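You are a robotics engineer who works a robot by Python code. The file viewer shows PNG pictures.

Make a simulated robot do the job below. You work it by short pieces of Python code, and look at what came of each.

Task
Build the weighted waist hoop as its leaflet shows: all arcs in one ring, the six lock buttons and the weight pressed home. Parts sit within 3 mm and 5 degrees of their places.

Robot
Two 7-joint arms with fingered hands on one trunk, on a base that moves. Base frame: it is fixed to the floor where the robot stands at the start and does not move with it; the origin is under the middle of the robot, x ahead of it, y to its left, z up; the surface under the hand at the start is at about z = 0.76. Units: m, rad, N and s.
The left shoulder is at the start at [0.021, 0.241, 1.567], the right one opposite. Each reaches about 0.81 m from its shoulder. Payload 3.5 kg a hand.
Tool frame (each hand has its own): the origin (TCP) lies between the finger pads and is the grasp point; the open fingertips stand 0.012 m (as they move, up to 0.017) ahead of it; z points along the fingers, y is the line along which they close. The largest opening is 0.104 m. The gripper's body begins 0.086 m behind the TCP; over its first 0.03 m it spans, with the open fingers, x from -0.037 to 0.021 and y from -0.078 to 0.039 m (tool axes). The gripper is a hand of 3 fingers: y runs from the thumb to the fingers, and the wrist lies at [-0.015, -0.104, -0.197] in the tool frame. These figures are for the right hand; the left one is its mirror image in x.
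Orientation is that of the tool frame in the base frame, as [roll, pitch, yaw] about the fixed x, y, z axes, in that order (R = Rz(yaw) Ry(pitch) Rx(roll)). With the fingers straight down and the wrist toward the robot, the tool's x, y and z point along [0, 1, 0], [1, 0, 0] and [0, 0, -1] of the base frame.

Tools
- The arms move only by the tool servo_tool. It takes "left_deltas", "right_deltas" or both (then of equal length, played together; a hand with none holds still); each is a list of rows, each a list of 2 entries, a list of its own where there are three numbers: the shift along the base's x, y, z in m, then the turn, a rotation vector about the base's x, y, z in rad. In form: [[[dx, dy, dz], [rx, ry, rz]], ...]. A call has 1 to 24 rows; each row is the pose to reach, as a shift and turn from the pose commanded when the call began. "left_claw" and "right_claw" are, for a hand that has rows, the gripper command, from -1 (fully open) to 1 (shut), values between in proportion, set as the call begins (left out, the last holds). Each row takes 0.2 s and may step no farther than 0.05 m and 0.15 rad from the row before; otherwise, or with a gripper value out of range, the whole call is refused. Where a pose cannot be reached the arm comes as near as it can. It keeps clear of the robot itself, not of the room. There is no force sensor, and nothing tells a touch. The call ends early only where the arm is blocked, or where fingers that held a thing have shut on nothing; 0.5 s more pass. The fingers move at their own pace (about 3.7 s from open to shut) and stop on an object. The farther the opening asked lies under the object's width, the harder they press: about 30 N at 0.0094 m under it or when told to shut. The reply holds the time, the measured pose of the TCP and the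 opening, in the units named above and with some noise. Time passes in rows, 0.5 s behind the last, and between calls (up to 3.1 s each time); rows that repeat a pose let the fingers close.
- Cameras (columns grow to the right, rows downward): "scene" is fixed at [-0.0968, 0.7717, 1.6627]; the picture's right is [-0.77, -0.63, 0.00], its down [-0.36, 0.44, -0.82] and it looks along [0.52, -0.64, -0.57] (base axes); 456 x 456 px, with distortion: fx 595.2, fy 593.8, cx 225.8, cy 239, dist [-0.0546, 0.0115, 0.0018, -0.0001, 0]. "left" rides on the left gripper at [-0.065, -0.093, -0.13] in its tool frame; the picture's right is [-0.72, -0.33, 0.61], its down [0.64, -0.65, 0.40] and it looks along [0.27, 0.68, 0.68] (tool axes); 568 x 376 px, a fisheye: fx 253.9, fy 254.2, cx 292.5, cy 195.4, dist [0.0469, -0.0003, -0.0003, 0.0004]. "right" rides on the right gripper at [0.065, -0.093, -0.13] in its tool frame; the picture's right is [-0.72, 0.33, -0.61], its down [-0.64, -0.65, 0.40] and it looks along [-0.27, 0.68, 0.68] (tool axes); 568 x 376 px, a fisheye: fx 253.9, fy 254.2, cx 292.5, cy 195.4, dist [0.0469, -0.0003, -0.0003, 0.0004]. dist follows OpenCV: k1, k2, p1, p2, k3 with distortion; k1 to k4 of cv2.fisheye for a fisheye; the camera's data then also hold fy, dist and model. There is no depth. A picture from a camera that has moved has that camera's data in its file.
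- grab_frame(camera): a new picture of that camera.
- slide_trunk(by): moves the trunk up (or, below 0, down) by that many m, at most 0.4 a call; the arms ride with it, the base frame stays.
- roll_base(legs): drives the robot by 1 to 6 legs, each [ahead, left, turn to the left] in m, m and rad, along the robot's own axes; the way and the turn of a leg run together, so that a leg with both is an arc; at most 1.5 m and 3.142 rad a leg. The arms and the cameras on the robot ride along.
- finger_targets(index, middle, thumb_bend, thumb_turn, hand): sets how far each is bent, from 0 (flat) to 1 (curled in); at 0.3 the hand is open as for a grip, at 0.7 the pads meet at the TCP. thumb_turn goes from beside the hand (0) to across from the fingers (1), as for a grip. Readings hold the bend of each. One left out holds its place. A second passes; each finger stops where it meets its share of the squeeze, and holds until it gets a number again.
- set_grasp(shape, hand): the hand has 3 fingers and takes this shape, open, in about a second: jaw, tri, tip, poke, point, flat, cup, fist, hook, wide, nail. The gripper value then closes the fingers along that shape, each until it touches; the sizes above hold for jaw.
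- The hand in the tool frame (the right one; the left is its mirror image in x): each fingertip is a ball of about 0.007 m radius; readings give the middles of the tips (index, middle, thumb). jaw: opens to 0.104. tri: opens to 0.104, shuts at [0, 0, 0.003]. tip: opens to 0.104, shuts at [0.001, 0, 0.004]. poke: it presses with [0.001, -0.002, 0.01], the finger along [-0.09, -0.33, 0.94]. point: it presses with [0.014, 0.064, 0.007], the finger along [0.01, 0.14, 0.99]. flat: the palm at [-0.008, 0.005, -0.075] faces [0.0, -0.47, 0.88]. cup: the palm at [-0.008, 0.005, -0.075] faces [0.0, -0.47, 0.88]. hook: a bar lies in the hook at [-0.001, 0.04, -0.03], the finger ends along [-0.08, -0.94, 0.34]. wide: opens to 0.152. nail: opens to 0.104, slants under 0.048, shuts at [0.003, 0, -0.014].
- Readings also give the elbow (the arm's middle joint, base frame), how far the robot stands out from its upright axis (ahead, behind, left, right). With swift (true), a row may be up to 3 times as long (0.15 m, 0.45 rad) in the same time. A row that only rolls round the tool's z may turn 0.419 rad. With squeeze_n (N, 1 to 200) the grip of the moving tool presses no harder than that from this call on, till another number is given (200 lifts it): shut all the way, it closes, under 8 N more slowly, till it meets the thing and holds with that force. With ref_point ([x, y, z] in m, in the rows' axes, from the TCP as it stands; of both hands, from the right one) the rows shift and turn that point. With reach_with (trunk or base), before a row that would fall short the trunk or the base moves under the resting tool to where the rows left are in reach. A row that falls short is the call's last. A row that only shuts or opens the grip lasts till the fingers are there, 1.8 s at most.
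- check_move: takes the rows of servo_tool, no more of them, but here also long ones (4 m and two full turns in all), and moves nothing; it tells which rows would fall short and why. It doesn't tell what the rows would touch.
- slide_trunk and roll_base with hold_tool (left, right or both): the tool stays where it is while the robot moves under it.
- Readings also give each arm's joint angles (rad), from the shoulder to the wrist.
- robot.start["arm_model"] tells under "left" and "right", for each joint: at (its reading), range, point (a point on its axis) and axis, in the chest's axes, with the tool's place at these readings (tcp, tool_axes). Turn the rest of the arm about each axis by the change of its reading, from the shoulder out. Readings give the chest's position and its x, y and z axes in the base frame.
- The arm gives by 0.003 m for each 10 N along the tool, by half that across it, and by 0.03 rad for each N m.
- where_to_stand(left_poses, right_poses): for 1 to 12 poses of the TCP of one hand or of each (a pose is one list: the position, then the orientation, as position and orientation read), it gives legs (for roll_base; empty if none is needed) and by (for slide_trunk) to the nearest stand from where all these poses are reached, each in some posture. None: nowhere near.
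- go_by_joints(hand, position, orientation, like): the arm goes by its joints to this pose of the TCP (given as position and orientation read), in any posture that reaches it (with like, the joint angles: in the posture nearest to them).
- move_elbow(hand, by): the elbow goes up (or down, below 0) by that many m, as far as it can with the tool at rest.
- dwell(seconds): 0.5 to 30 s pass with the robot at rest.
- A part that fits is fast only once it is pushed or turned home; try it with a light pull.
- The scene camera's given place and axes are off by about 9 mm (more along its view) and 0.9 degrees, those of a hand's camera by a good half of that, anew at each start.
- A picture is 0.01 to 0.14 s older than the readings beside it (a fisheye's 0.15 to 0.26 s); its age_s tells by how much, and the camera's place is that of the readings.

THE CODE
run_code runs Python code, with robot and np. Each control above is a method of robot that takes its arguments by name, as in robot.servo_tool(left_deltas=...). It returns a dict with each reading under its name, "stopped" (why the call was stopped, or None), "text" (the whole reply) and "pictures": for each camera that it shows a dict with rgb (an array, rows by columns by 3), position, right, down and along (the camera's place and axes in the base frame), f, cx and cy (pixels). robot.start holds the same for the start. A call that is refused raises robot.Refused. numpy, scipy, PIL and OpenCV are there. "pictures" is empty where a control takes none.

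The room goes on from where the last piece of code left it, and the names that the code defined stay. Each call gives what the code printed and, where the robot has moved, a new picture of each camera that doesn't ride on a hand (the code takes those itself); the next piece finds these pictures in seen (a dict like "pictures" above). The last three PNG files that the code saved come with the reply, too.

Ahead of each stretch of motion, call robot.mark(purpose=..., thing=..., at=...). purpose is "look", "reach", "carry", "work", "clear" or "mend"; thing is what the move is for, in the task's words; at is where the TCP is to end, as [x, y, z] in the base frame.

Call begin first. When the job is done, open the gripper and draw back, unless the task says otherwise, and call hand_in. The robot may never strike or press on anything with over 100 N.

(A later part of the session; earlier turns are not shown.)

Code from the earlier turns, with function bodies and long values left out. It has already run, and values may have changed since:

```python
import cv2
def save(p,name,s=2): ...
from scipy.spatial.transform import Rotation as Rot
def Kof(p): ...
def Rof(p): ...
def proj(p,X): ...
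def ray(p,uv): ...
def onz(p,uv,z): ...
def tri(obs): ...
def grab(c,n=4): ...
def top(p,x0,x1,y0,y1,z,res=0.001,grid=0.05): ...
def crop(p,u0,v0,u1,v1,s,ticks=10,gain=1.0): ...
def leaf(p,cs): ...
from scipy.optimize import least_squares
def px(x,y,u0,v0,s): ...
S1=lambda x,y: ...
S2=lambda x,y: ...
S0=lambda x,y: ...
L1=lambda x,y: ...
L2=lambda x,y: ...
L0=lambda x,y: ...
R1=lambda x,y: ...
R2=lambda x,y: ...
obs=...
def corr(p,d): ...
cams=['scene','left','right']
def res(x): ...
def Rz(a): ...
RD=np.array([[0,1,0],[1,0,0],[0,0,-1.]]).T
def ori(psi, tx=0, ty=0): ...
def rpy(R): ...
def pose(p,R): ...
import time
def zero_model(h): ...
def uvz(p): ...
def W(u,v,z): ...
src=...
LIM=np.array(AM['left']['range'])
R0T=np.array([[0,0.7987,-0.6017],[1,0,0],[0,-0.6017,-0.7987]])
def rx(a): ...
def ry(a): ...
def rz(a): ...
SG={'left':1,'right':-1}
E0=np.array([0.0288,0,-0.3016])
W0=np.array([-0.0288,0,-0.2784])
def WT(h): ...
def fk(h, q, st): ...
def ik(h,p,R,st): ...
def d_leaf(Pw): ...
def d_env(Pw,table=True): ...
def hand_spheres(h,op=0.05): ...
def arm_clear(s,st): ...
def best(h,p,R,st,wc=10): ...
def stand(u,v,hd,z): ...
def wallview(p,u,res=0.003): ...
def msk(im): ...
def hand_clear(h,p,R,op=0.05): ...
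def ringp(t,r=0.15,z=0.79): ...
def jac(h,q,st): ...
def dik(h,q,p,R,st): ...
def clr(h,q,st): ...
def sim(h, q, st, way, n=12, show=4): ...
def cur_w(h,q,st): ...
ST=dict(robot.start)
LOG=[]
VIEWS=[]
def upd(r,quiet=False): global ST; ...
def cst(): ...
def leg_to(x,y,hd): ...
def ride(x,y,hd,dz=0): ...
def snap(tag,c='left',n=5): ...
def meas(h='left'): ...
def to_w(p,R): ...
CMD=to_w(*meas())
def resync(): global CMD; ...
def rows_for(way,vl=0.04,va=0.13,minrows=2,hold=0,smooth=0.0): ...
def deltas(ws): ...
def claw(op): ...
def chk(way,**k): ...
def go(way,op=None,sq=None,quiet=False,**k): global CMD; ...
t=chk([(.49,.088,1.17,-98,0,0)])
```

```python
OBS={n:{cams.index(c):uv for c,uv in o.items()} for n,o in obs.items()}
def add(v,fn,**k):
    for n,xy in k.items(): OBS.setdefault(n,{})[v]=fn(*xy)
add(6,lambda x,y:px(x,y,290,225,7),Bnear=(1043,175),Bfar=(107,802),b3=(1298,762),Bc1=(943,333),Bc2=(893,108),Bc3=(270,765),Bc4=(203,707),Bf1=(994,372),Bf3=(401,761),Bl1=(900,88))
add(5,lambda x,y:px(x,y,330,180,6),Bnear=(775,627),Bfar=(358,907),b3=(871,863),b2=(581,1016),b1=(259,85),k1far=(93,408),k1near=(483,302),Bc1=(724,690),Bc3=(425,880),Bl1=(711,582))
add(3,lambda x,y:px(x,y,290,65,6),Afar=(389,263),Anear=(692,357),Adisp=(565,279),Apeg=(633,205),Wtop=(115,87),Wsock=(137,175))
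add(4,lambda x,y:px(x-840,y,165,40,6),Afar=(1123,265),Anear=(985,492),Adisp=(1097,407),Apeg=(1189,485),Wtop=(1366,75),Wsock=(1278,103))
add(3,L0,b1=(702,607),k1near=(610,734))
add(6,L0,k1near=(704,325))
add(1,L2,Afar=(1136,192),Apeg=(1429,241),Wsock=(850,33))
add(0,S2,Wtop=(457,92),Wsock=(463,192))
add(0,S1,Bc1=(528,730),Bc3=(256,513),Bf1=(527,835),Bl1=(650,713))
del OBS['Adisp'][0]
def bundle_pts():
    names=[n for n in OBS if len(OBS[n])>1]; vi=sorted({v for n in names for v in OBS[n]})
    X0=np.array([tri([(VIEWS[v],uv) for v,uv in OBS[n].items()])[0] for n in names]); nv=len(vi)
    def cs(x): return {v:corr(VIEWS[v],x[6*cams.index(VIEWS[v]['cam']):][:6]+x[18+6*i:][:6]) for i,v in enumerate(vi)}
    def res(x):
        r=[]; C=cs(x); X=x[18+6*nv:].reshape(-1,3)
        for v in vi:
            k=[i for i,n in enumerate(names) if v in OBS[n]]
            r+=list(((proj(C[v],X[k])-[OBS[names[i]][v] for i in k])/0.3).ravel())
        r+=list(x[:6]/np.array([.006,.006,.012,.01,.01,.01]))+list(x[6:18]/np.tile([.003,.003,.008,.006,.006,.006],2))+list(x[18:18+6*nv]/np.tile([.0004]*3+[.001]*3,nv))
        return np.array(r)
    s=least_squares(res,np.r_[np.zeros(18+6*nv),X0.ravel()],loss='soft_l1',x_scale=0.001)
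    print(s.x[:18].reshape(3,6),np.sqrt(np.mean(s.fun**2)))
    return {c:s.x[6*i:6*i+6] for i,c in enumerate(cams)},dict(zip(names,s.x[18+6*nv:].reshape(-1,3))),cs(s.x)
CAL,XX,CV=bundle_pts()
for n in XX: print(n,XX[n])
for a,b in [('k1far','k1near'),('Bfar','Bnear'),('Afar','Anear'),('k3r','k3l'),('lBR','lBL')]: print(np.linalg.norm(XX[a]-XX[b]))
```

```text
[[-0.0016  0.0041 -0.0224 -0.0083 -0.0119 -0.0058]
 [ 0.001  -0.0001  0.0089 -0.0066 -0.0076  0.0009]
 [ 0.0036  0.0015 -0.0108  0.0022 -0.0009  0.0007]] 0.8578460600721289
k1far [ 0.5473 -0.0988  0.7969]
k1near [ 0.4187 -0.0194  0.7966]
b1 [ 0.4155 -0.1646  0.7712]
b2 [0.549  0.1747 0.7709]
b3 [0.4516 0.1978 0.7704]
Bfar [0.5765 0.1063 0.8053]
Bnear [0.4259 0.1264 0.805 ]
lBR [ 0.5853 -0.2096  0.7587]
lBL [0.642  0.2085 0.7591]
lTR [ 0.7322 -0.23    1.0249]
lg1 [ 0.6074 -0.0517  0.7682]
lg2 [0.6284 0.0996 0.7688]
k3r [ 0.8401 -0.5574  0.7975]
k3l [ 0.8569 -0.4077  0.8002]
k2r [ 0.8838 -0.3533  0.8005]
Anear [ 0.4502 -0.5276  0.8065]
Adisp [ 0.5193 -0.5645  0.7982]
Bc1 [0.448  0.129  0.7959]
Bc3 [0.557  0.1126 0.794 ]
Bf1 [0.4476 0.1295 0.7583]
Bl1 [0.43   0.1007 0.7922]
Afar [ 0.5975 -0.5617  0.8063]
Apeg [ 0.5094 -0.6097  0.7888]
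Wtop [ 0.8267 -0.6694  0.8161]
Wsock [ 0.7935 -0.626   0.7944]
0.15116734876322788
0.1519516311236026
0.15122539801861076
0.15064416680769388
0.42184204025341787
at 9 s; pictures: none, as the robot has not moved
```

```python
src2=r'''
SH=dict(R=.15,wi=.014,wo=.014,a=.0625,H=.036,wl=.018,zl=.034,zl0=.002,rg=.013,hl=.018,rp=.005,zp=.046,rh=.0056,rb=.009,hb=.012,ZT=.76,
        ar=.196,az=.029,arp=.005, wr=.022,wh=.044,wr2=.011,wh2=.056,wd=.052,wsr=.009,wz0=.02,wz1=.035)
SH0=dict(SH); CH=.0015
def circ(c,r,z,t):
    return np.c_[c[0]+r*np.cos(t),c[1]+r*np.sin(t),np.full(len(t),z)],np.c_[-np.sin(t),np.cos(t),0*t]
def line(a,b,n):
    a=np.array(a,float); b=np.array(b,float); t=np.linspace(.15,.85,n)[:,None]
    return a+(b-a)*t,np.tile((b-a)/np.linalg.norm(b-a),(n,1))
def sil(c,r,z0,z1,cam,n):
    d=cam[:2]-c; a=np.arctan2(d[1],d[0]); b=np.arccos(min(1,r/np.linalg.norm(d)))
    return [line([*(c+r*np.array([np.cos(a+s*b),np.sin(a+s*b)])),z0],[*(c+r*np.array([np.cos(a+s*b),np.sin(a+s*b)])),z1],n) for s in (1,-1)],a
ls=np.linspace; PI=np.pi
def curves(ty,S,cam):
    o=[]; Z2=np.zeros(2)
    def A(c,use=1): o.append((c[0],c[1],use))
    if ty in('purple','pink','A'):
        R=S['R']; a=S['a']/.15; t=ls(-a*.96,a*.96,30); ri=R-S['wi']; ro=R+S['wo']; rl=R+S['wl']; H=S['H']
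        A(circ(Z2,ri,H,t)); A(circ(Z2,ri,0,t)); A(circ(Z2,ro,H,t),2); A(circ(Z2,rl,S['zl'],t)); A(circ(Z2,rl,S['zl0'],t))
        for s in (1,-1):
            e=np.array([np.cos(a),s*np.sin(a)]); c=R*np.array([np.cos(PI/6),s*.5]); ta=s*(PI/6+PI/2-.05)+ls(-1.9,1.9,24)
            A(line([*(ri*e),0],[*(ri*e),H],8))
            z0,z1=(S['hl'],H) if ty=='pink' else (0,S['hl'])
            A(circ(c,S['rg'],z0,ta)); A(circ(c,S['rg'],z1,ta))
            ss,ac=sil(c,S['rg'],z0,z1,cam,5); A(ss[0]); A(ss[1])
            if ty=='pink': A(circ(c,S['rh'],H,ls(0,2*PI,24,endpoint=False)))
            else:
                A(line([*(ri*e),H],[*(ro*e),H],8))
                ss,ac=sil(c,S['rp'],z1,S['zp']-CH,cam,12); A(ss[0]); A(ss[1])
                A(circ(c,S['rp'],S['zp']-CH,ac+PI+ls(-1.5,1.5,10))); A(circ(c,S['rp'],z1,ac+ls(-1.2,1.2,8)))
    if ty=='btn':
        t=ls(0,2*PI,24,endpoint=False); A(circ(Z2,S['rb'],S['hb'],t)); ss,ac=sil(Z2,S['rb'],0,S['hb'],cam,5); A(ss[0]); A(ss[1]); A(circ(Z2,S['rb'],0,ac+ls(-1.3,1.3,10)))
    if ty=='wt':
        t=ls(0,2*PI,24,endpoint=False); ss,ac=sil(Z2,S['wr'],.012,S['wh'],cam,10); A(ss[0]); A(ss[1]); A(circ(Z2,S['wr'],S['wh'],t)); A(circ(Z2,S['wr2'],S['wh2'],t))
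        c=np.array([-S['wd'],0]); ss,ac=sil(c,S['wsr'],S['wz0'],S['wz1'],cam,6); A(ss[0]); A(ss[1]); A(circ(c,S['wsr'],S['wz1'],PI+ls(-2.3,2.3,18))); A(circ(c,S['wsr'],S['wz0'],ac+ls(-1.3,1.3,10)))
    return np.concatenate([c[0] for c in o]),np.concatenate([c[1] for c in o]),np.concatenate([np.full(len(c[0]),i) for i,c in enumerate(o)]),np.concatenate([np.full(len(c[0]),c[2]) for c in o])
def inside(ty,S,X,m=.0002):
    x,y,z=X[...,0],np.abs(X[...,1]),X[...,2]; r=np.hypot(x,y)
    if ty=='btn': return (r<S['rb']-m)&(z>m)&(z<S['hb']-m)
    if ty=='wt': return ((r<np.interp(z,[0,S['wh'],S['wh2']],[S['wr'],S['wr'],S['wr2']])-m)&(z>m)&(z<S['wh2']-m))|((np.hypot(x+S['wd'],y)<S['wsr']-m)&(z>S['wz0']+m)&(z<S['wz1']-m))|((x<0)&(x>-S['wd'])&(y<.005)&(z>S['wz1']-.008)&(z<S['wz1']-m))
    R=S['R']; th=np.arctan2(y,x); H=S['H']; ia=th<(S['a']-m)/.15
    b=ia&(r>R-S['wi']+m)&(z>m)&(((r<R+S['wo']-m)&(z<H-m))|((r<R+S['wl']-m)&(((z<S['zl']-m)&(z>S['zl']-.004))|((z>S['zl0']+m)&(z<S['zl0']+.004)))))
    d=np.hypot(x-R*np.cos(PI/6),y-R*.5); z0,z1=(S['hl'],H) if ty=='pink' else (0,S['hl'])
    l=((d<S['rg']-m)|((th<PI/6)&(np.abs(r-R)<.0115)))&(z>z0+m)&(z<z1-m)
    if ty=='pink': return b|(l&(d>S['rh']+m))
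    if ty=='A': b=b|((x>R)&(x<S['ar']+.012)&(y<.012)&(z<.02)&(z>0))|((x>R)&(x<R+.027)&(y<.017)&(z<.034)&(z>0))
    return b|l|((d<S['rp']-m)&(z>0)&(z<S['zp']-CH-m))
INST={}; VI={}; VD={}; MASK={}
def inst(n,ty,x,y,yaw=0,z=0,free=None,sig=None):
    INST[n]=dict(ty=ty,x=np.array([x,y,z,0,0,np.radians(yaw)],float))
    INST[n]['x0']=INST[n]['x'].copy()
    INST[n]['sig']=np.array(sig if sig is not None else [1,1,1e-5,1e-4,1e-4,1e-4 if ty=='btn' else 10])
def ipose(ty,x,S):
    # x[:2] is the middle of the arc (on the pitch circle)
    R=Rot.from_rotvec([x[3],x[4],0]).as_matrix()@rz(x[5]); t=np.array([x[0],x[1],x[2]+S['ZT']])
    if ty in('purple','pink','A'): t=t-R@np.array([S['R'],0,0])
    return R,t
def vcam(v): return corr(VIEWS[v],CAL[VIEWS[v]['cam']]+VD.get(v,np.zeros(6)))
def wpts(ty,x,S,p):
    R,t=ipose(ty,x,S); X,T,cid,use=curves(ty,S,R.T@(p['position']-t)); return X@R.T+t,T@R.T,cid,use
STEP=np.r_[np.arange(.0006,.02,.0007),np.arange(.02,.16,.002)]
def visible(v,p,X):
    d=p['position']-X; L=np.linalg.norm(d,axis=1); d/=L[:,None]; Q=X[:,None]+d[:,None]*STEP[None,:,None]; ok=np.ones(len(X),bool)
    for n in VI[v]:
        I=INST[n.lstrip('-')]
        if np.linalg.norm(I['x'][:2]-X.mean(0)[:2])>.25: continue
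        R,t=ipose(I['ty'],I['x'],SH); ok&=~inside(I['ty'],SH,(Q-t)@R).any(1)
    Q=X[:,None]+d[:,None]*(L[:,None]*ls(0,1,80)[None])[...,None]; ok&=d_leaf(Q).min(1)>.008
    ok&=(-d@p['along'])>0.3
    return ok
def samp(im,uv): return cv2.remap(im,uv[...,0].astype(np.float32),uv[...,1].astype(np.float32),cv2.INTER_CUBIC)
def klass(c):
    r,g,b=c[...,0]+1,c[...,1]+1,c[...,2]+1
    pur=(b>g*1.25+2)&(b>r*.9); pk=(r>g*1.35+2)&(b>g*.88)&~pur; wood=(r>b*1.4)&(g>b*1.17)&(r>55)&~pk
    return pur,pk,wood
def match(v,rng=3):
    p=vcam(v); im=VIEWS[v]['rgb'].astype(np.float32); Hh,Ww=im.shape[:2]; al=[]
    for j,n in enumerate(VI[v]):
        I=INST[n.lstrip('-')]; X,T,cid,use=wpts(I['ty'],I['x'],SH,p); uv=proj(p,X); t=proj(p,X+T*1e-4)-uv; sp=np.linalg.norm(t,axis=1); t/=sp[:,None]+1e-12
        ok=(uv[:,0]>4)&(uv[:,0]<Ww-5)&(uv[:,1]>4)&(uv[:,1]<Hh-5)
        if p['model']=='fisheye': ok&=np.hypot(uv[:,0]-p['cx'],uv[:,1]-p['cy'])<292
        if ok.any(): ok&=visible(v,p,X)
        fs=sp/1e-4*np.linalg.norm(X-p['position'],axis=1)/p['f']
        al.append((n,I['ty'],uv,np.c_[-t[:,1],t[:,0]],cid+100*j,use,ok,fs))
    UV=np.concatenate([a[2][a[6]] for a in al]); CID=np.concatenate([a[4][a[6]] for a in al]); NN=np.concatenate([a[3][a[6]] for a in al]); US=np.concatenate([a[5][a[6]] for a in al]); out=[]
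    for n,ty,uv,N,cid,use,ok,fs in al:
        if n[0]=='-': continue
        k=np.where(ok&(use==1)&(fs>.25))[0]
        if len(k)<5: continue
        D=UV[None]-uv[k,None]; dn=np.abs((D*N[k,None]).sum(-1)); dt=np.sqrt(np.maximum((D**2).sum(-1)-dn**2,0))
        amb=((dn<2.0)&(dn>.3)&(dt<2)&(CID[None]!=cid[k,None])&(np.abs(N[k]@NN.T)>.8)).any(1); k=k[~amb]
        if len(k)<5: continue
        s=np.arange(-rng-2,rng+2.01,.25); pr=samp(im,uv[k,None]+N[k,None]*s[None,:,None])
        g=np.linalg.norm(pr[:,4:]-pr[:,:-4],axis=-1); sg=s[2:-2]
        pk_=np.zeros_like(g,bool); pk_[:,1:-1]=(g[:,1:-1]>=g[:,:-2])&(g[:,1:-1]>g[:,2:]); pk_&=(np.abs(sg)<=rng)[None]
        sc=np.where(pk_,g*np.exp(-.5*(sg/(rng*.6))**2)[None],0); i=np.clip(sc.argmax(1),6,len(sg)-7); ar=np.arange(len(k)); gm=g[ar,i]
        wi=i[:,None]+np.arange(-4,5)[None]; ww=np.maximum(g[ar[:,None],wi]-.6*gm[:,None],0); off=(ww*sg[wi]).sum(1)/(ww.sum(1)+1e-9)
        c1=pr[ar,i+2-7]; c2=pr[ar,i+2+7]; k1,k2=klass(c1),klass(c2); good=(sc.max(1)>0)&(gm>9)
        kn=lambda kk,c:kk[0]|kk[1]|kk[2]
        if ty in('purple','A','pink'):
            j=1 if ty=='pink' else 0; good&=(k1[j]|k2[j])&(kn(k1,c1)|(c1.min(1)>100))&(kn(k2,c2)|(c2.min(1)>100))
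        else: good&=(c1.max(1)>32)&(c2.max(1)>32)
        tg=uv[k]+N[k]*off[:,None]
        if v in MASK: good&=~MASK[v][np.clip(tg[:,1].round().astype(int),0,Hh-1),np.clip(tg[:,0].round().astype(int),0,Ww-1)]
        if good.sum()<6: continue
        dens=min(1,0.25/np.linalg.norm(INST[n]['x'][:3]+[0,0,.78]-p['position'])*p['f']/254)
        out.append(dict(v=v,n=n,k=k[good],tg=tg[good],N=N[k][good],w=np.clip(gm[good]/30,.3,1)*np.sqrt(dens)))
    return out
def mres(m,p,x,S):
    X=wpts(INST[m['n']]['ty'],x,S,p)[0][m['k']]; return ((proj(p,X)-m['tg'])*m['N']).sum(1),X
CALSIG={'scene':np.array([.006,.006,.015,.01,.01,.01]),'left':np.array([.003,.003,.008,.006,.006,.006]),'right':np.array([.003,.003,.008,.006,.006,.006])}
VSIG=np.array([.0005]*3+[.001]*3); MM={}
def fit(vs,ns=None,cal=False,shape=(),rngs=(4,3,2,1.5),vd=True,verbose=True):
    for rng in rngs:
        M=[]
        for v in vs: MM[v]=match(v,rng); M+=MM[v]
        nn=sorted({m['n'] for m in M}) if ns is None else list(ns); ix={}; c=0
        for key,sz in [(('i',n),6) for n in nn]+([(('v',v),6) for v in vs] if vd else [])+([(('c',k),6) for k in cams] if cal else [])+[(('s',s),1) for s in shape]:
            ix[key]=np.arange(c,c+sz); c+=sz
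        for it in range(2):
            Hs=np.zeros((c,c)); gs=np.zeros(c); RS=[]
            for m in M:
                v=m['v']; p=vcam(v); I=INST[m['n']]; r,X=mres(m,p,I['x'],SH); m['r']=r; RS.append(r); cols=[]; J=[]
                if vd or cal:
                    d0=CAL[p['cam']]+VD.get(v,np.zeros(6))
                    Jc=[(((proj(corr(VIEWS[v],d0+1e-5*e),X)-m['tg'])*m['N']).sum(1)-r)/1e-5 for e in np.eye(6)]
                    if vd: cols+=list(ix['v',v]); J+=Jc
                    if cal: cols+=list(ix['c',p['cam']]); J+=Jc
                if ('i',m['n']) in ix: cols+=list(ix['i',m['n']]); J+=[(mres(m,p,I['x']+1e-5*e,SH)[0]-r)/1e-5 if I['sig'][j]>1.1e-4 else 0*r for j,e in enumerate(np.eye(6))]
                for s in shape: cols+=list(ix['s',s]); J.append((mres(m,p,I['x'],dict(SH,**{s:SH[s]+1e-5}))[0]-r)/1e-5)
                if not cols: continue
                J=np.array(J).T; w=(m['w']/.5)**2/(1+(r/(.25*rng))**2); Hs[np.ix_(cols,cols)]+=J.T@(J*w[:,None]); gs[cols]+=J.T@(w*r)
            for key,i in ix.items():
                if key[0]=='i': I=INST[key[1]]; e=I['x']-I['x0']; sg=I['sig']
                elif key[0]=='v': e=VD.get(key[1],np.zeros(6)); sg=VSIG if VIEWS[key[1]]['cam']!='scene' else VSIG*.01
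                elif key[0]=='c': e=CAL[key[1]]; sg=CALSIG[key[1]]
                else: e=SH[key[1]]-SH0[key[1]]; sg=.003
                Hs[i,i]+=1/sg**2; gs[i]+=e/sg**2
            Cov=np.linalg.inv(Hs); dx=-Cov@gs
            for key,i in ix.items():
                if key[0]=='i': INST[key[1]]['x']=INST[key[1]]['x']+dx[i]; INST[key[1]]['sd']=np.sqrt(np.diag(Cov))[i]
                elif key[0]=='v': VD[key[1]]=VD.get(key[1],np.zeros(6))+dx[i]
                elif key[0]=='c': CAL[key[1]]=CAL[key[1]]+dx[i]
                else: SH[key[1]]+=dx[i][0]
    if verbose:
        RS=np.concatenate(RS); print('n',len(RS),'mad px %.3f'%np.median(np.abs(RS)))
        for n in (nn if verbose is True else verbose): I=INST[n]; print(' ',n,I['x'][:3],np.degrees(I['x'][3:]).round(2),'sd',(I['sd'][:3]*1e3).round(2),np.degrees(I['sd'][3:]).round(2))
        if cal: print(CAL,'sdL',np.sqrt(np.diag(Cov))[ix['c','left']])
        if shape: print({s:round(float(SH[s])*1e3,2) for s in shape})
def overlay(v,box,s=5,gain=1.5,pts=True):
    p=vcam(v); im=crop(VIEWS[v],*box,s,gain=gain,ticks=20); f=lambda q:(int(round(((q[0]-box[0]+.5)*s-.5)*16)),int(round(((q[1]-box[1]+.5)*s-.5)*16)))
    for n in VI[v]:
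        I=INST[n.lstrip('-')]; X,T,cid,use=wpts(I['ty'],I['x'],SH,p); ok=visible(v,p,X); used=set()
        for m in MM.get(v,[]):
            if m['n']==n: used=set(m['k'])
        for k,q in zip(np.where(ok)[0],proj(p,X[ok])): cv2.circle(im,f(q),20,(0,255,0) if k in used else (0,200,255),-1,cv2.LINE_AA,4)
    return im
def ends(n,z=None):
    I=INST[n]; R,t=ipose(I['ty'],I['x'],SH); z=SH['zp'] if z is None else z
    return np.array([[SH['R']*np.cos(PI/6),s*SH['R']*.5,z] for s in (-1,1)])@R.T+t
def arc_from(n,ty,a,b,out):
    a=np.array(a[:2]); b=np.array(b[:2]); d=b-a; yaw=np.degrees(np.arctan2(d[1],d[0]))+90
    if np.cos(np.radians(yaw-out))<0: yaw+=180
    yaw=out+(yaw-out+180)%360-180; m=(a+b)/2+.0201*np.array([np.cos(np.radians(yaw)),np.sin(np.radians(yaw))]); inst(n,ty,*m,yaw)
'''
exec(src2)
print(uvz(np.array([XX['lBR'],XX['lBL'],XX['lTR']])))
LB=np.array([0.608,0.76]); LT=np.array([0.757,1.025]); LV=(-0.126,0.296)
arc_from('A','A',XX['Afar'],XX['Anear'],-105); arc_from('B0','purple',XX['Bfar'],XX['Bnear'],-98); arc_from('k1','pink',XX['k1far'],XX['k1near'],58); arc_from('k3','pink',XX['k3r'],XX['k3l'],173)
arc_from('k2','pink',XX['k2r'],onz(CV[2],R2(136,340),.798),170)
for b in ['b1','b2','b3']: inst(b,'btn',*XX[b][:2])
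sv=snap('s1','scene')
VI.update({0:['B0','k1','k3','b1','b2','b3'],1:['A','B0','k1','k2','k3','b1','b2'],2:['A','B0','k1','k2','k3','b1','b2'],3:['A','k3','b1','k1'],4:['A','k3','k2'],5:['A','B0','k1','b1','b2','b3'],6:['A','B0','k1','b1','b3'],7:['A'],8:['B0','k1','b1','b2','b3']})
t=time.time()
fit([0,1,2,3,4,5,6],cal=True,shape=['ZT'],rngs=(3,2))
SHP=['R','wi','a','H','wl','zl','zl0','rg','hl','rp','zp','rh','rb','hb','ZT']
fit([0,1,2,3,4,5,6],cal=True,shape=SHP,rngs=(2,2,1.5,1.5)); print(time.time()-t)
print({v:(VD[v]*1e3).round(1) for v in VD})
save(overlay(6,(270,110,500,376),5),'a.png',1); save(overlay(3,(250,65,430,165),6),'b.png',1)
```

```text
[[ 0.6088 -0.1261  0.7587]
 [ 0.6067  0.2958  0.7591]
 [ 0.7571 -0.1259  1.0249]]
view 8 s1 scene
n 3191 mad px 0.356
  A [ 0.5187 -0.5598  0.    ] [   0.      0.   -103.17] sd [1.04 0.69 0.01] [0.01 0.01 0.16]
  B0 [0.4979 0.0935 0.    ] [  0.     0.   -97.72] sd [0.62 0.54 0.01] [0.01 0.01 0.13]
  b1 [ 0.4163 -0.1639  0.    ] [0. 0. 0.] sd [0.55 0.56 0.01] [0.01 0.01 0.01]
  b2 [0.5482 0.1705 0.    ] [0. 0. 0.] sd [0.83 0.69 0.01] [0.01 0.01 0.01]
  b3 [0.4528 0.1941 0.    ] [0. 0. 0.] sd [0.78 0.58 0.01] [0.01 0.01 0.01]
  k1 [ 0.4938 -0.043   0.    ] [ 0.    0.   58.26] sd [0.5  0.51 0.01] [0.01 0.01 0.15]
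  k2 [ 0.8739 -0.2743  0.    ] [  0.     0.   171.15] sd [1.29 1.3  0.01] [0.01 0.01 1.1 ]
  k3 [ 0.8261 -0.4773  0.    ] [  0.     0.   172.37] sd [1.24 1.06 0.01] [0.01 0.01 0.54]
{'scene': array([ 0.0008,  0.0067,  0.0003, -0.0069, -0.0119, -0.001 ]), 'left': array([ 0.0014, -0.0018,  0.0139, -0.0096, -0.0065,  0.003 ]), 'right': array([ 0.0011, -0.002 , -0.0068, -0.    , -0.0045, -0.0002])} sdL [0.0013 0.001  0.0015 0.0015 0.0012 0.0016]
{'ZT': 760.64}
n 3349 mad px 0.137
  A [ 0.5198 -0.5642  0.    ] [   0.      0.   -103.16] sd [1.04 1.02 0.01] [0.01 0.01 0.16]
  B0 [0.4979 0.0956 0.    ] [  0.     0.   -97.71] sd [0.62 0.65 0.01] [0.01 0.01 0.13]
  b1 [ 0.4158 -0.1643  0.    ] [0. 0. 0.] sd [0.53 0.54 0.01] [0.01 0.01 0.01]
  b2 [0.5485 0.1736 0.    ] [0. 0. 0.] sd [0.83 0.83 0.01] [0.01 0.01 0.01]
  b3 [0.4516 0.197  0.    ] [0. 0. 0.] sd [0.76 0.81 0.01] [0.01 0.01 0.01]
  k1 [ 0.4939 -0.0422  0.    ] [ 0.    0.   58.22] sd [0.51 0.52 0.01] [0.01 0.01 0.15]
  k2 [ 0.8816 -0.2763  0.    ] [  0.     0.   172.29] sd [1.48 1.25 0.01] [0.01 0.01 0.92]
  k3 [ 0.8314 -0.481   0.    ] [  0.     0.   172.02] sd [1.42 1.23 0.01] [0.01 0.01 0.47]
{'scene': array([ 0.0007,  0.0069, -0.0154, -0.0059, -0.013 , -0.0031]), 'left': array([ 0.0006, -0.0013,  0.0098, -0.0083, -0.0062,  0.0016]), 'right': array([ 0.004 , -0.0002, -0.0109,  0.0002, -0.0016, -0.0007])} sdL [0.0013 0.001  0.0016 0.0014 0.0012 0.0015]
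{'R': 151.0, 'wi': 14.87, 'a': 61.32, 'H': 39.35, 'wl': 18.9, 'zl': 36.09, 'zl0': 1.58, 'rg': 13.81, 'hl': 19.85, 'rp': 5.29, 'zp': 49.64, 'rh': 6.1, 'rb': 10.09, 'hb': 14.26, 'ZT': 758.23}
6.296355247497559
{0: array([ 0.,  0., -0., -0., -0., -0.]), 1: array([ 0.3, -0.2,  0.5, -0.7,  0.1, -0.1]), 2: array([ 0.2, -0.1,  0. , -0.1,  0.3,  0.1]), 3: array([-0.2,  0.3, -0.6, -0.4, -0.3,  0.6]), 4: array([-0.1,  0.1, -0.1,  0.1, -0.3, -0.1]), 5: array([ 0.3, -0.7, -0.2,  0.6, -0. , -2. ]), 6: array([-0.4,  0.6,  0.4,  0.3,  0.1,  1.5])}
at 9 s; pictures: a.png, b.png
```

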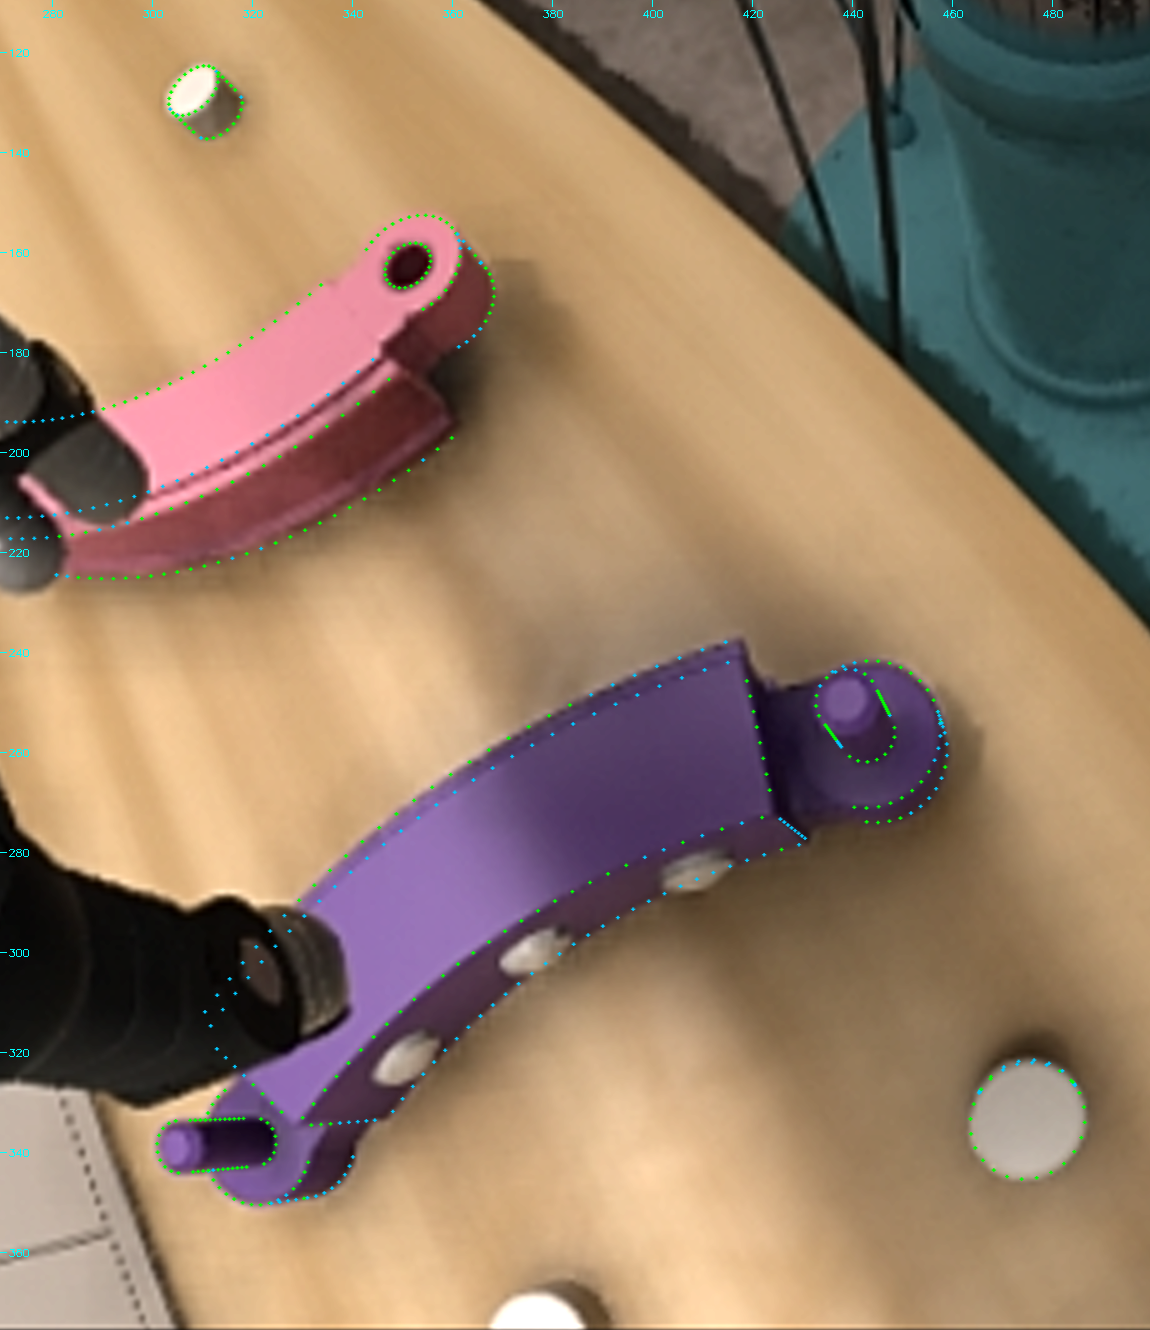

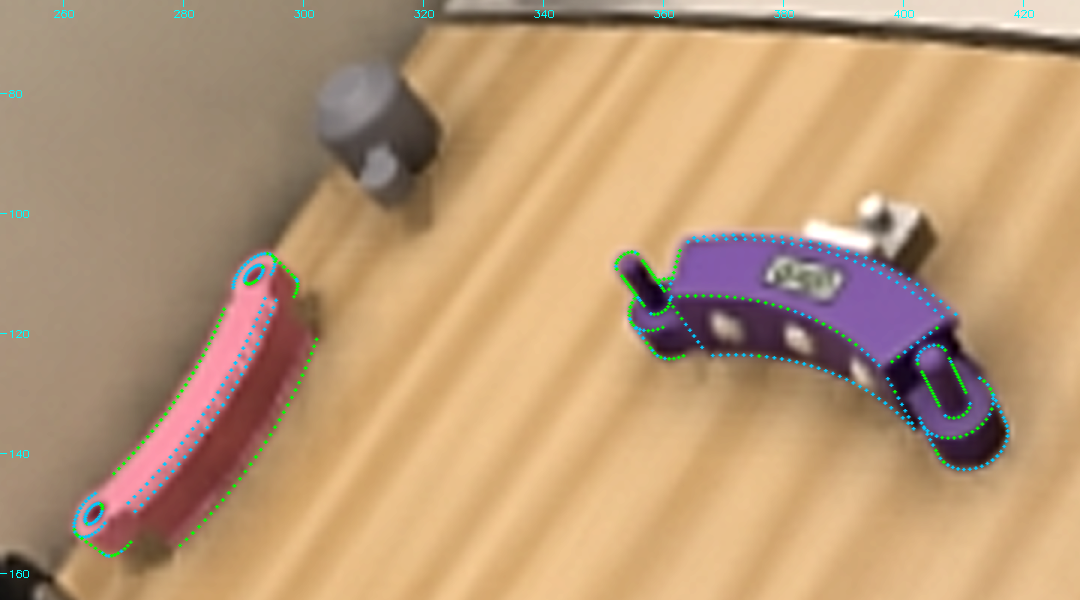

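```python
src2=src2.replace("good&=(k1[j]|k2[j])&","good&=(k1[j]|k2[j]|k1[1]|k2[1])&")
exec(src2[src2.index('def match'):src2.index('def mres')])
src=src.replace("Rb=rz(st[2])","Rb=rz(st[2])@ry(st[4] if len(st)>4 else 0)")
exec(src[src.index('def fk'):src.index('LB=np.array')])
def cst(): c=ST['chest position']; a=ST['chest axes'][0]; return (c[0],c[1],np.arctan2(a[1],a[0]),c[2],-np.arcsin(a[2]))
print(fk('left',ST['left_joint angles'],cst())[0],ST['left_position'],CMD,ST['robot x, y, heading'])
CMD[:3]+=[.0008,.0014,.0005]
def er(a): return np.array([np.cos(np.radians(a)),np.sin(np.radians(a))])
g=INST['B0']['x'][:2]+.002*er(-97.7)
robot.mark(purpose='reach',thing='purple arc at the front left',at=[g[0],g[1],.791])
go([(*g,.85,-97.7,0,0),(*g,.791,-97.7,0,0)],vl=.03,smooth=1)
p=snap('atB'); v=len(VIEWS)-1; VI[v]=['B0','k1']
fit([0,1,2,3,4,5,6,v],cal=True,shape=SHP,rngs=(3,2,1.5),verbose=['A','B0']); print(VD[v]*1e3)
save(overlay(v,(170,110,450,330),4),'a.png',1)
```

```text
[0.491  0.0886 0.9008] [0.4903, 0.089, 0.9009] [  0.49    0.088   0.9   -98.      0.      0.   ] [0.0978, -0.0599, -0.528]
stopped None t 10.2 pos [0.4968, 0.0928, 0.7889] rpy [3.141, 0.0, -0.14] w 0.0631
 q [0.126, 1.271, -0.946, 1.758, 1.874, -0.438, -1.363] E [0.419, 0.3565, 1.1869] chest [0.1196, -0.0713, 1.2976] hd -30.1
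 err mm [-0.9 -0.8 -2.1] deg [-0.03  0.   -0.32] rows 5
view 9 atB left
n 4022 mad px 0.143
  A [ 0.5201 -0.5655  0.    ] [   0.      0.   -103.17] sd [1.   0.86 0.01] [0.01 0.01 0.14]
  B0 [0.4982 0.0961 0.    ] [  0.     0.   -97.76] sd [0.58 0.57 0.01] [0.01 0.01 0.12]
{'scene': array([-0.0005,  0.0064, -0.0188, -0.0063, -0.0125, -0.0035]), 'left': array([ 0.0005, -0.0019,  0.0088, -0.0088, -0.0063,  0.0021]), 'right': array([ 0.0049,  0.0005, -0.0115,  0.0001, -0.0017, -0.0006])} sdL [0.0013 0.001  0.0015 0.0013 0.0011 0.0014]
{'R': 151.2, 'wi': 14.8, 'a': 61.35, 'H': 39.75, 'wl': 19.05, 'zl': 36.57, 'zl0': 1.98, 'rg': 13.88, 'hl': 20.21, 'rp': 5.37, 'zp': 50.08, 'rh': 6.15, 'rb': 10.1, 'hb': 14.47, 'ZT': 757.4}
[-0.1924 -0.7072 -0.6483  0.2152 -0.3125  0.1257]
at 10 s; pictures: scene, a.png
```

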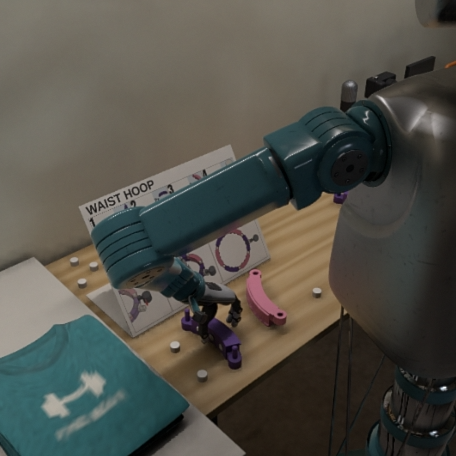

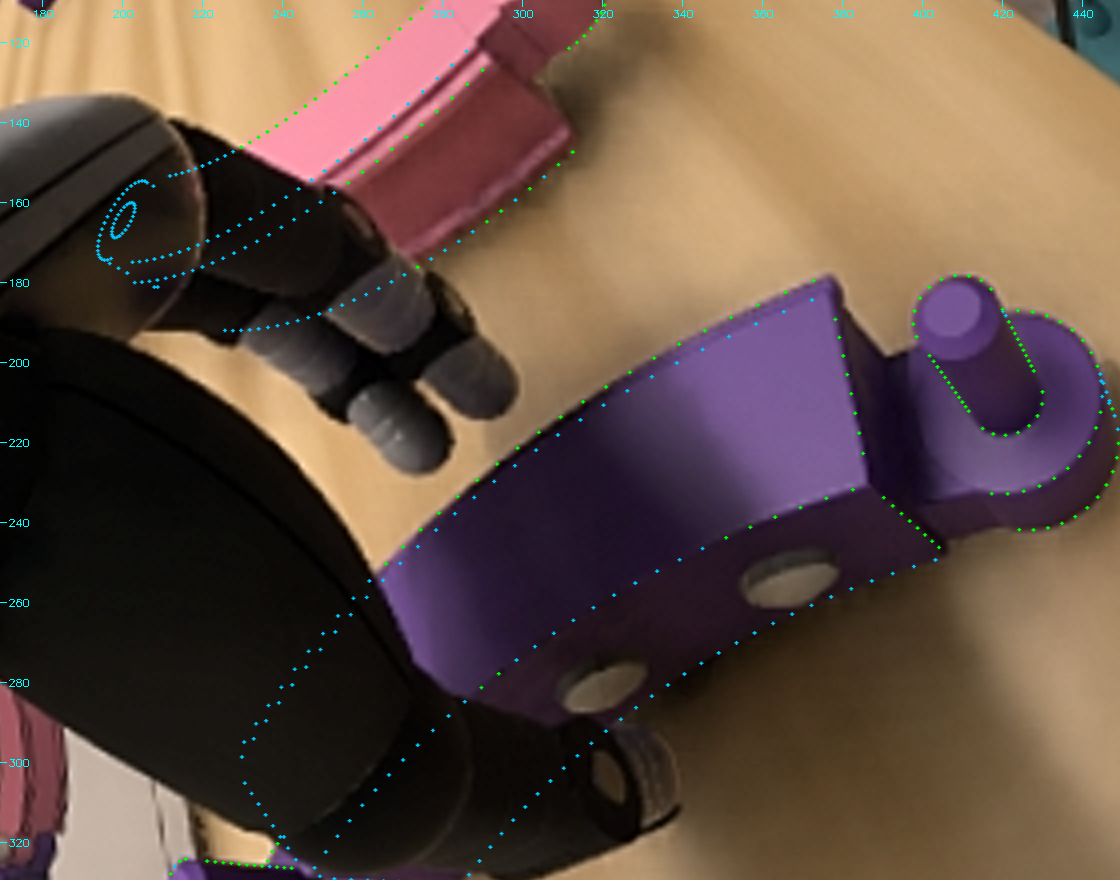

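```python
def grip(op,sq=None,n=1):
    kw={} if sq is None else dict(squeeze_n=sq)
    r=robot.servo_tool(left_deltas=[[[0,0,0],[0,0,0]]]*n,left_claw=claw(op),**kw); upd(r); print(' tips',r['left_fingertips'],r['left_bend']); return r
def clone(n,m,sig=(.01,.01,.01,.1,.1,.1),T=None):
    I=INST[n]; x=I['x'].copy()
    if T is not None:
        Rr,tt=T; Ro=Rr@Rot.from_rotvec([x[3],x[4],0]).as_matrix()@rz(x[5]); pz=Rr@(x[:3]+[0,0,SH['ZT']])+tt-[0,0,SH['ZT']]
        ax=np.cross([0,0,1],Ro[:,2]); s=np.linalg.norm(ax); rv=ax/(s+1e-12)*np.arcsin(s); Y=Rot.from_rotvec(rv).as_matrix().T@Ro
        x=np.r_[pz,rv[:2],np.arctan2(Y[1,0],Y[0,0])]
    INST[m]=dict(ty=I['ty'],x=x,x0=x.copy(),sig=np.array(sig,float))
def camT(v0,v1):
    a,b=vcam(v0),vcam(v1); Rr=Rof(b).T@Rof(a); return Rr,b['position']-Rr@a['position']
def nv(tag,ns,c='left'):
    snap(tag,c); v=len(VIEWS)-1; VI[v]=list(ns); VIEWS[v]['cmd']=CMD.copy(); return v
grip(0,20)
clone('B0','B1'); v=nv('gripB',['B1','k1'])
fit([v],ns=['B1'],rngs=(6,4,2,1.5)); print(VD[v]*1e3)
save(overlay(v,(150,130,460,376),4),'a.png',1)
```

```text
stopped None t 12.6 pos [0.4967, 0.0928, 0.7918] rpy [-3.137, -0.002, -0.137] w 0.0238
 q [0.131, 1.276, -0.951, 1.763, 1.862, -0.435, -1.347] E [0.4205, 0.3585, 1.1856] chest [0.1194, -0.0713, 1.2976] hd -30.1
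 tips [[-0.0074, 0.0138, 0.004], [0.0105, 0.0148, 0.0027], [-0.0007, -0.0273, 0.0036]] [0.64, 0.65, 0.55, 1.0]
view 10 gripB left
n 286 mad px 0.188
  B1 [0.4986 0.0982 0.0015] [ -0.71   0.22 -97.26] sd [0.21 0.42 0.32] [0.17 0.12 0.08]
[ 2.2024  1.0689  0.168  -0.9364  1.9773  0.4949]
at 13 s; pictures: scene, a.png
```

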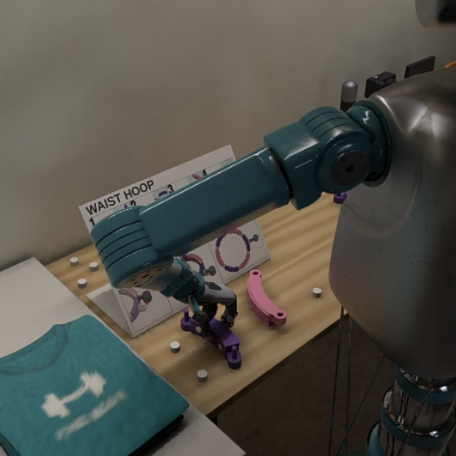

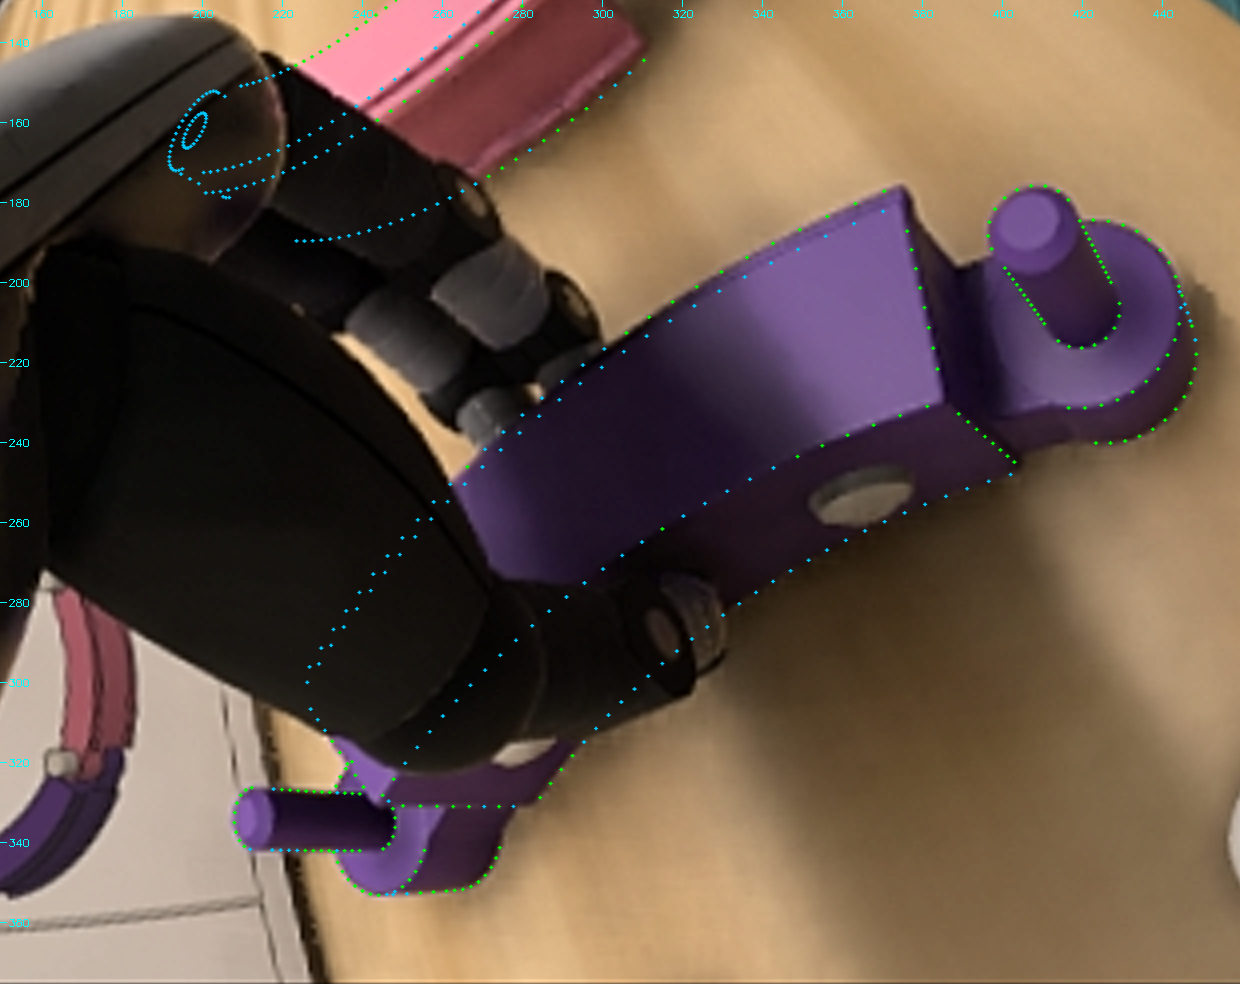

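```python
def st_of(L): c=L['chest position']; a=L['chest axes'][0]; return (c[0],c[1],np.arctan2(a[1],a[0]),c[2],-np.arcsin(a[2]))
for L in [robot.start]+LOG:
    p,R=fk('left',L['left_joint angles'],st_of(L))[:2]; print(((L['left_position']-p)*1e3).round(1),(Rot.from_matrix(Rot.from_euler('xyz',L['left_orientation']).as_matrix()@R.T).as_rotvec()*1e3).round(1))
C0={c:vcam(i) for i,c in enumerate(cams)}
for u in np.arange(0.96,1.02,0.01):
    w={c:wallview(C0[c],u) for c in cams}; o=[]
    for a,b in [('scene','left'),('scene','right')]:
        m=msk(w[a][1])&msk(w[b][1]); o.append(np.corrcoef(w[a][0][m],w[b][0][m])[0,1])
    print(round(u,3),np.array(o))
print('table back',uvz(onz(C0['scene'],[S0(115,662),S0(230,611),S2(100,275),S2(390,150)],.758)))
print('table front',uvz(onz(C0['scene'],[S0(520,1037),S0(965,716)],.758)))
for b,u in zip(['b4','b5','b6'],[(185,650),(234,662),(205,704)]):
    X=onz(C0['scene'],S0(*u),.772); print(b,X,uvz(X)); inst(b,'btn',*X[:2])
WALL=0.985; ZT=.758
def stand2(u,v,hd,z=1.2976):
    p=W(u,v,0); h=np.radians(hd); f=(1.5675-z)/.27; return (p[0]+.0238*f*np.cos(h),p[1]+.0238*f*np.sin(h),h,z,.066*f)
pC=W(.91,.05,.79)
for hd,v,z in [(-80,-.14,1.2976),(-80,-.05,1.2976),(-98,-.14,1.2976),(-98,-.05,1.2976),(-98,-.05,1.22),(-80,-.14,1.22),(-80,-.22,1.2),(-70,-.2,1.2)]:
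    st=stand2(.19,v,hd,z); s=ik('left',pC,ori(-8,12),st)
    if s is None: print(hd,v,z,None); continue
    c=arm_clear(s,st); print(hd,v,z,'hand',hand_clear('left',pC,ori(-8,12)))
    for ph in (-60,-92,-120,-152,-180):
        k=np.where((np.abs(s['phi']-ph)<1)&(s['Q'][:,5]<0))[0]
        for i in k[np.argsort(-s['mg'][k])][:1]: print('   ',ph,s['Q'][i].round(2),'c %.3f'%c[i])
```

```text
[-0.4 -0.1 -0.3] [ 1.4  0.1 -0.4]
[-0.8  0.6  1. ] [-0.3 -1.8 -0.2]
[1.3 0.8 0.4] [-0.8  2.   1.1]
[-0.7  0.4  0.1] [ 0.5 -0.3  0.9]
[ 0.4  1.3 -1. ] [-0.7  0.2 -0. ]
[-0.4  0.6  0.9] [-0.5 -0.2  0.7]
0.96 [0.7285 0.3794]
0.97 [0.7865 0.5516]
0.98 [0.815  0.6862]
0.99 [0.7989 0.7311]
1.0 [0.7407 0.6676]
1.01 [0.6442 0.5322]
1.02 [0.5222 0.3671]
table back [[ 0.9706  0.3092  0.758 ]
 [ 0.9684  0.1756  0.758 ]
 [ 0.9743 -0.3835  0.758 ]
 [ 0.9706 -0.5699  0.758 ]]
table front [[ 0.3436  0.3087  0.758 ]
 [ 0.3428 -0.2523  0.758 ]]
b4 [0.9489 0.1233 0.772 ] [0.9225 0.2541 0.772 ]
b5 [0.8953 0.1046 0.772 ] [0.872  0.2281 0.772 ]
b6 [0.8652 0.1652 0.772 ] [0.8338 0.284  0.772 ]
-80 -0.14 1.2976 hand 0.03717145716298474
    -60 [ 0.51  0.68  2.26  1.   -0.43 -1.06 -0.96] c -0.023
    -180 [-0.34  1.47 -1.23  1.   -1.84 -0.21 -1.59] c 0.024
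-80 -0.05 1.2976 hand 0.03717145716298474
    -60 [ 0.67  0.49  2.04  1.17 -0.45 -1.05 -0.81] c -0.033
    -92 [ 0.95  0.66  2.36  1.17 -0.72 -0.88 -1.13] c -0.005
-98 -0.14 1.2976 hand 0.03717145716298474
    -92 [ 2.92  2.12  0.49  0.66 -0.88 -0.86 -1.2 ] c -0.002
    -120 [-0.46  1.13 -1.98  0.66 -1.26 -0.72 -1.31] c 0.008
    -152 [ 2.29  2.02  2.05  0.66 -1.78 -0.53 -1.32] c 0.014
    -180 [-1.07  1.01 -0.43  0.66 -2.4  -0.39 -1.14] c 0.012
-98 -0.05 1.2976 hand 0.03717145716298474
    -152 [-0.55  1.39 -1.42  1.02 -1.35 -0.44 -1.63] c 0.025
-98 -0.05 1.22 hand 0.03717145716298474
    -60 [ 0.41  0.81  2.47  1.29 -0.48 -1.3  -0.96] c -0.042
-80 -0.14 1.22 hand 0.03717145716298474
    -60 [ 0.65  0.69  2.12  1.28 -0.47 -1.31 -0.99] c -0.040
    -92 [ 1.01  0.89  2.32  1.28 -0.8  -1.1  -1.28] c -0.011
    -120 [ 1.36  1.09  2.42  1.28 -1.07 -0.86 -1.5 ] c 0.016
    -152 [ 2.01  1.33  2.27  1.28 -1.37 -0.53 -1.68] c 0.026
    -180 [ 0.31  1.74 -1.88  1.28 -1.74 -0.23 -1.69] c 0.025
-80 -0.22 1.2 hand 0.03717145716298474
    -60 [ 0.45  0.89  2.33  1.09 -0.48 -1.33 -1.07] c -0.038
    -92 [ 0.78  1.1   2.54  1.09 -0.87 -1.14 -1.31] c -0.011
    -152 [-0.34  1.65 -1.68  1.09 -1.64 -0.62 -1.53] c 0.021
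-70 -0.2 1.2 hand 0.03717145716298474
    -60 [ 0.76  0.66  1.94  1.25 -0.49 -1.34 -0.99] c -0.036
    -92 [ 1.13  0.81  2.15  1.25 -0.85 -1.13 -1.27] c -0.015
    -120 [ 1.48  0.97  2.29  1.25 -1.14 -0.89 -1.46] c 0.013
    -152 [ 1.97  1.19  2.31  1.25 -1.49 -0.56 -1.59] c 0.023
    -180 [-0.38  1.8  -1.18  1.25 -1.99 -0.27 -1.47] c 0.021
at 13 s; pictures: none, as the robot has not moved
```

```python
def _r(ax,a):
    c,s=np.cos(a),np.sin(a)
    return np.array([[1,0,0],[0,c,-s],[0,s,c]]) if ax==0 else np.array([[c,0,s],[0,1,0],[-s,0,c]]) if ax==1 else np.array([[c,-s,0],[s,c,0],[0,0,1]])
WTL={h:WT(h) for h in SG}
def jac(h,q,st):
    g=SG[h]; R=_r(2,st[2])@_r(1,st[4] if len(st)>4 else 0); o=np.array([st[0],st[1],st[3]])+R@np.array([0.02,0.2405*g,0]); A=[];Pn=[]
    for i,(ax,s) in enumerate([(1,-1),(0,g),(2,g),(1,-1),(2,g),(1,-1),(2,g)]):
        if i==3: o=o+R@E0
        if i==4: o=o+R@W0
        A.append(R[:,ax]*s); Pn.append(o); R=R@_r(ax,s*q[i])
    R=R@R0T; p=o-R@WTL[h]; A=np.array(A); return p,R,np.r_[np.cross(A,p-np.array(Pn)).T,A.T]
def ori(psi,tx=0,ty=0): return _r(2,np.radians(psi))@RD@_r(1,np.radians(ty))@_r(0,np.radians(tx))
def dik(h,q,p,R,st):
    q=np.array(q,float)
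    for it in range(12):
        p0,R0,J=jac(h,q,st); M=R@R0.T; e=np.r_[p-p0,(M[2,1]-M[1,2])/2,(M[0,2]-M[2,0])/2,(M[1,0]-M[0,1])/2]
        if np.abs(e).max()<3e-4: break
        q+=J.T@np.linalg.solve(J@J.T+1e-4*np.eye(6),e)
    return q
def simq(q,st,way,w0=None,show=False):
    w0=to_w(*fk('left',q,st)[:2]) if w0 is None else w0
    w0[3]+=360*np.round((way[0][3]-w0[3])/360) if abs(way[0][3]-w0[3])>250 else 0
    way=np.array([w0]+list(way),float); mg=9;ca=9;ch=9;dq=0
    for a,b in zip(way[:-1],way[1:]):
        n=int(np.ceil(max(np.linalg.norm(b[:3]-a[:3])/.03,np.linalg.norm(b[3:]-a[3:])/7,1))); m1=c1=h1=9
        for i in range(1,n+1):
            w=a+(b-a)*i/n; q2=dik('left',q,w[:3],ori(*w[3:]),st); dq=max(dq,np.abs(q2-q).max()); q=q2; c,h,E=clr('left',q,st)
            m1=min(m1,np.minimum(q-LIM[:,0],LIM[:,1]-q).min(),q[3]-.3); c1=min(c1,c); h1=min(h1,h)
        mg=min(mg,m1);ca=min(ca,c1);ch=min(ch,h1)
        if show: print(w.round(2),q.round(2),'mg %.2f arm %.3f hand %.3f dq %.2f'%(m1,c1,h1,dq),uvz(E).round(2))
    return q,mg,ca,ch,dq
def ringO(): x=INST['A']['x']; return x[:2]-SH['R']*er(np.degrees(x[5])),np.degrees(x[5])
def ringp(k,r=0): O,a=ringO(); return O+(SH['R']+r)*er(a+60*k)
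print(ringO(),[ringp(k) for k in range(6)])
q0=np.array(ST['left_joint angles'])
wl=[(.497,.093,.86,-97.7,0,0),(.48,-.08,.92,-50,0,0)]
q1=simq(q0,cst(),wl,show=True)[0]
wayC=[(*ringp(2),.84,16.8,0,0),(*ringp(2),.79,16.8,0,0),(*ringp(2),.86,16.8,0,0),(*W(.89,-.25,.9),-8,14,0),(*W(.90,.05,.88),-8,12,0),(*W(.91,.05,.79),-8,12,0),(*W(.89,.05,.88),-8,12,0),(*W(.88,-.25,.9),-8,12,0),(*W(.6,-.3,.9),-30,12,0),(*ringp(4),.85,-43,12,0),(*ringp(4),.79,-43,12,0)]
out=[]
for hd in (-70,-80,-90,-100):
    for v in (-.2,-.14,-.08,-.02,.04):
        for z in (1.2,1.25,1.2976,1.34):
            r=simq(q1,stand2(.19,v,hd,z),wayC); out.append((min(r[1],r[2]*15),hd,v,z,*np.round(r[1:],3)))
for o in sorted(out,reverse=True)[:14]: print(np.array(o))
```

```text
(array([ 0.5545, -0.4182]), np.float64(-103.16621622239882)) [array([ 0.5201, -0.5655]), array([ 0.6648, -0.5217]), array([ 0.6993, -0.3745]), array([ 0.589, -0.271]), array([ 0.4443, -0.3148]), array([ 0.4098, -0.462 ])]
[  0.5    0.09   0.86 -97.7    0.     0.  ] [ 0.15  1.48 -0.93  1.98  1.88 -0.42 -1.21] mg 0.53 arm 0.153 hand 0.131 dq 0.08 [0.37 0.43 1.25]
[  0.48  -0.08   0.92 -50.     0.     0.  ] [ 0.24  0.88 -0.8   2.37  0.28 -1.25  0.77] mg 0.14 arm 0.176 hand 0.152 dq 0.53 [0.37 0.34 1.09]
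[  -0.0313 -100.        0.04      1.34      0.043    -0.002     0.035     0.189 ]
[ -0.0397 -90.      -0.08     1.34    -0.027   -0.003    0.035    0.185 ]
[ -0.0592 -90.      -0.02     1.34     0.108   -0.004    0.035    0.177 ]
[ -0.066 -80.     -0.14    1.34    0.041  -0.004   0.035   0.184]
[ -0.0801 -80.      -0.08     1.34     0.144   -0.005    0.035    0.173 ]
[  -0.0862 -100.       -0.02      1.34     -0.086    -0.001     0.035     0.198 ]
[ -0.0877 -70.      -0.2      1.34     0.139   -0.006    0.035    0.246 ]
[ -0.1024 -90.       0.04     1.34     0.147   -0.007    0.035    0.178 ]
[ -0.1046 -70.      -0.14     1.34     0.15    -0.007    0.035    0.176 ]
[ -0.1282 -80.      -0.02     1.34     0.154   -0.009    0.035    0.17  ]
[ -0.1307 -80.      -0.2      1.34    -0.131   -0.003    0.035    0.365 ]
[ -0.1466 -90.      -0.14     1.2976  -0.147   -0.009    0.035    0.202 ]
[ -0.1545 -70.      -0.08     1.34     0.16    -0.01     0.035    0.168 ]
[  -0.17   -100.       -0.02      1.2976   -0.049    -0.011     0.035     0.193 ]
at 13 s; pictures: none, as the robot has not moved
```

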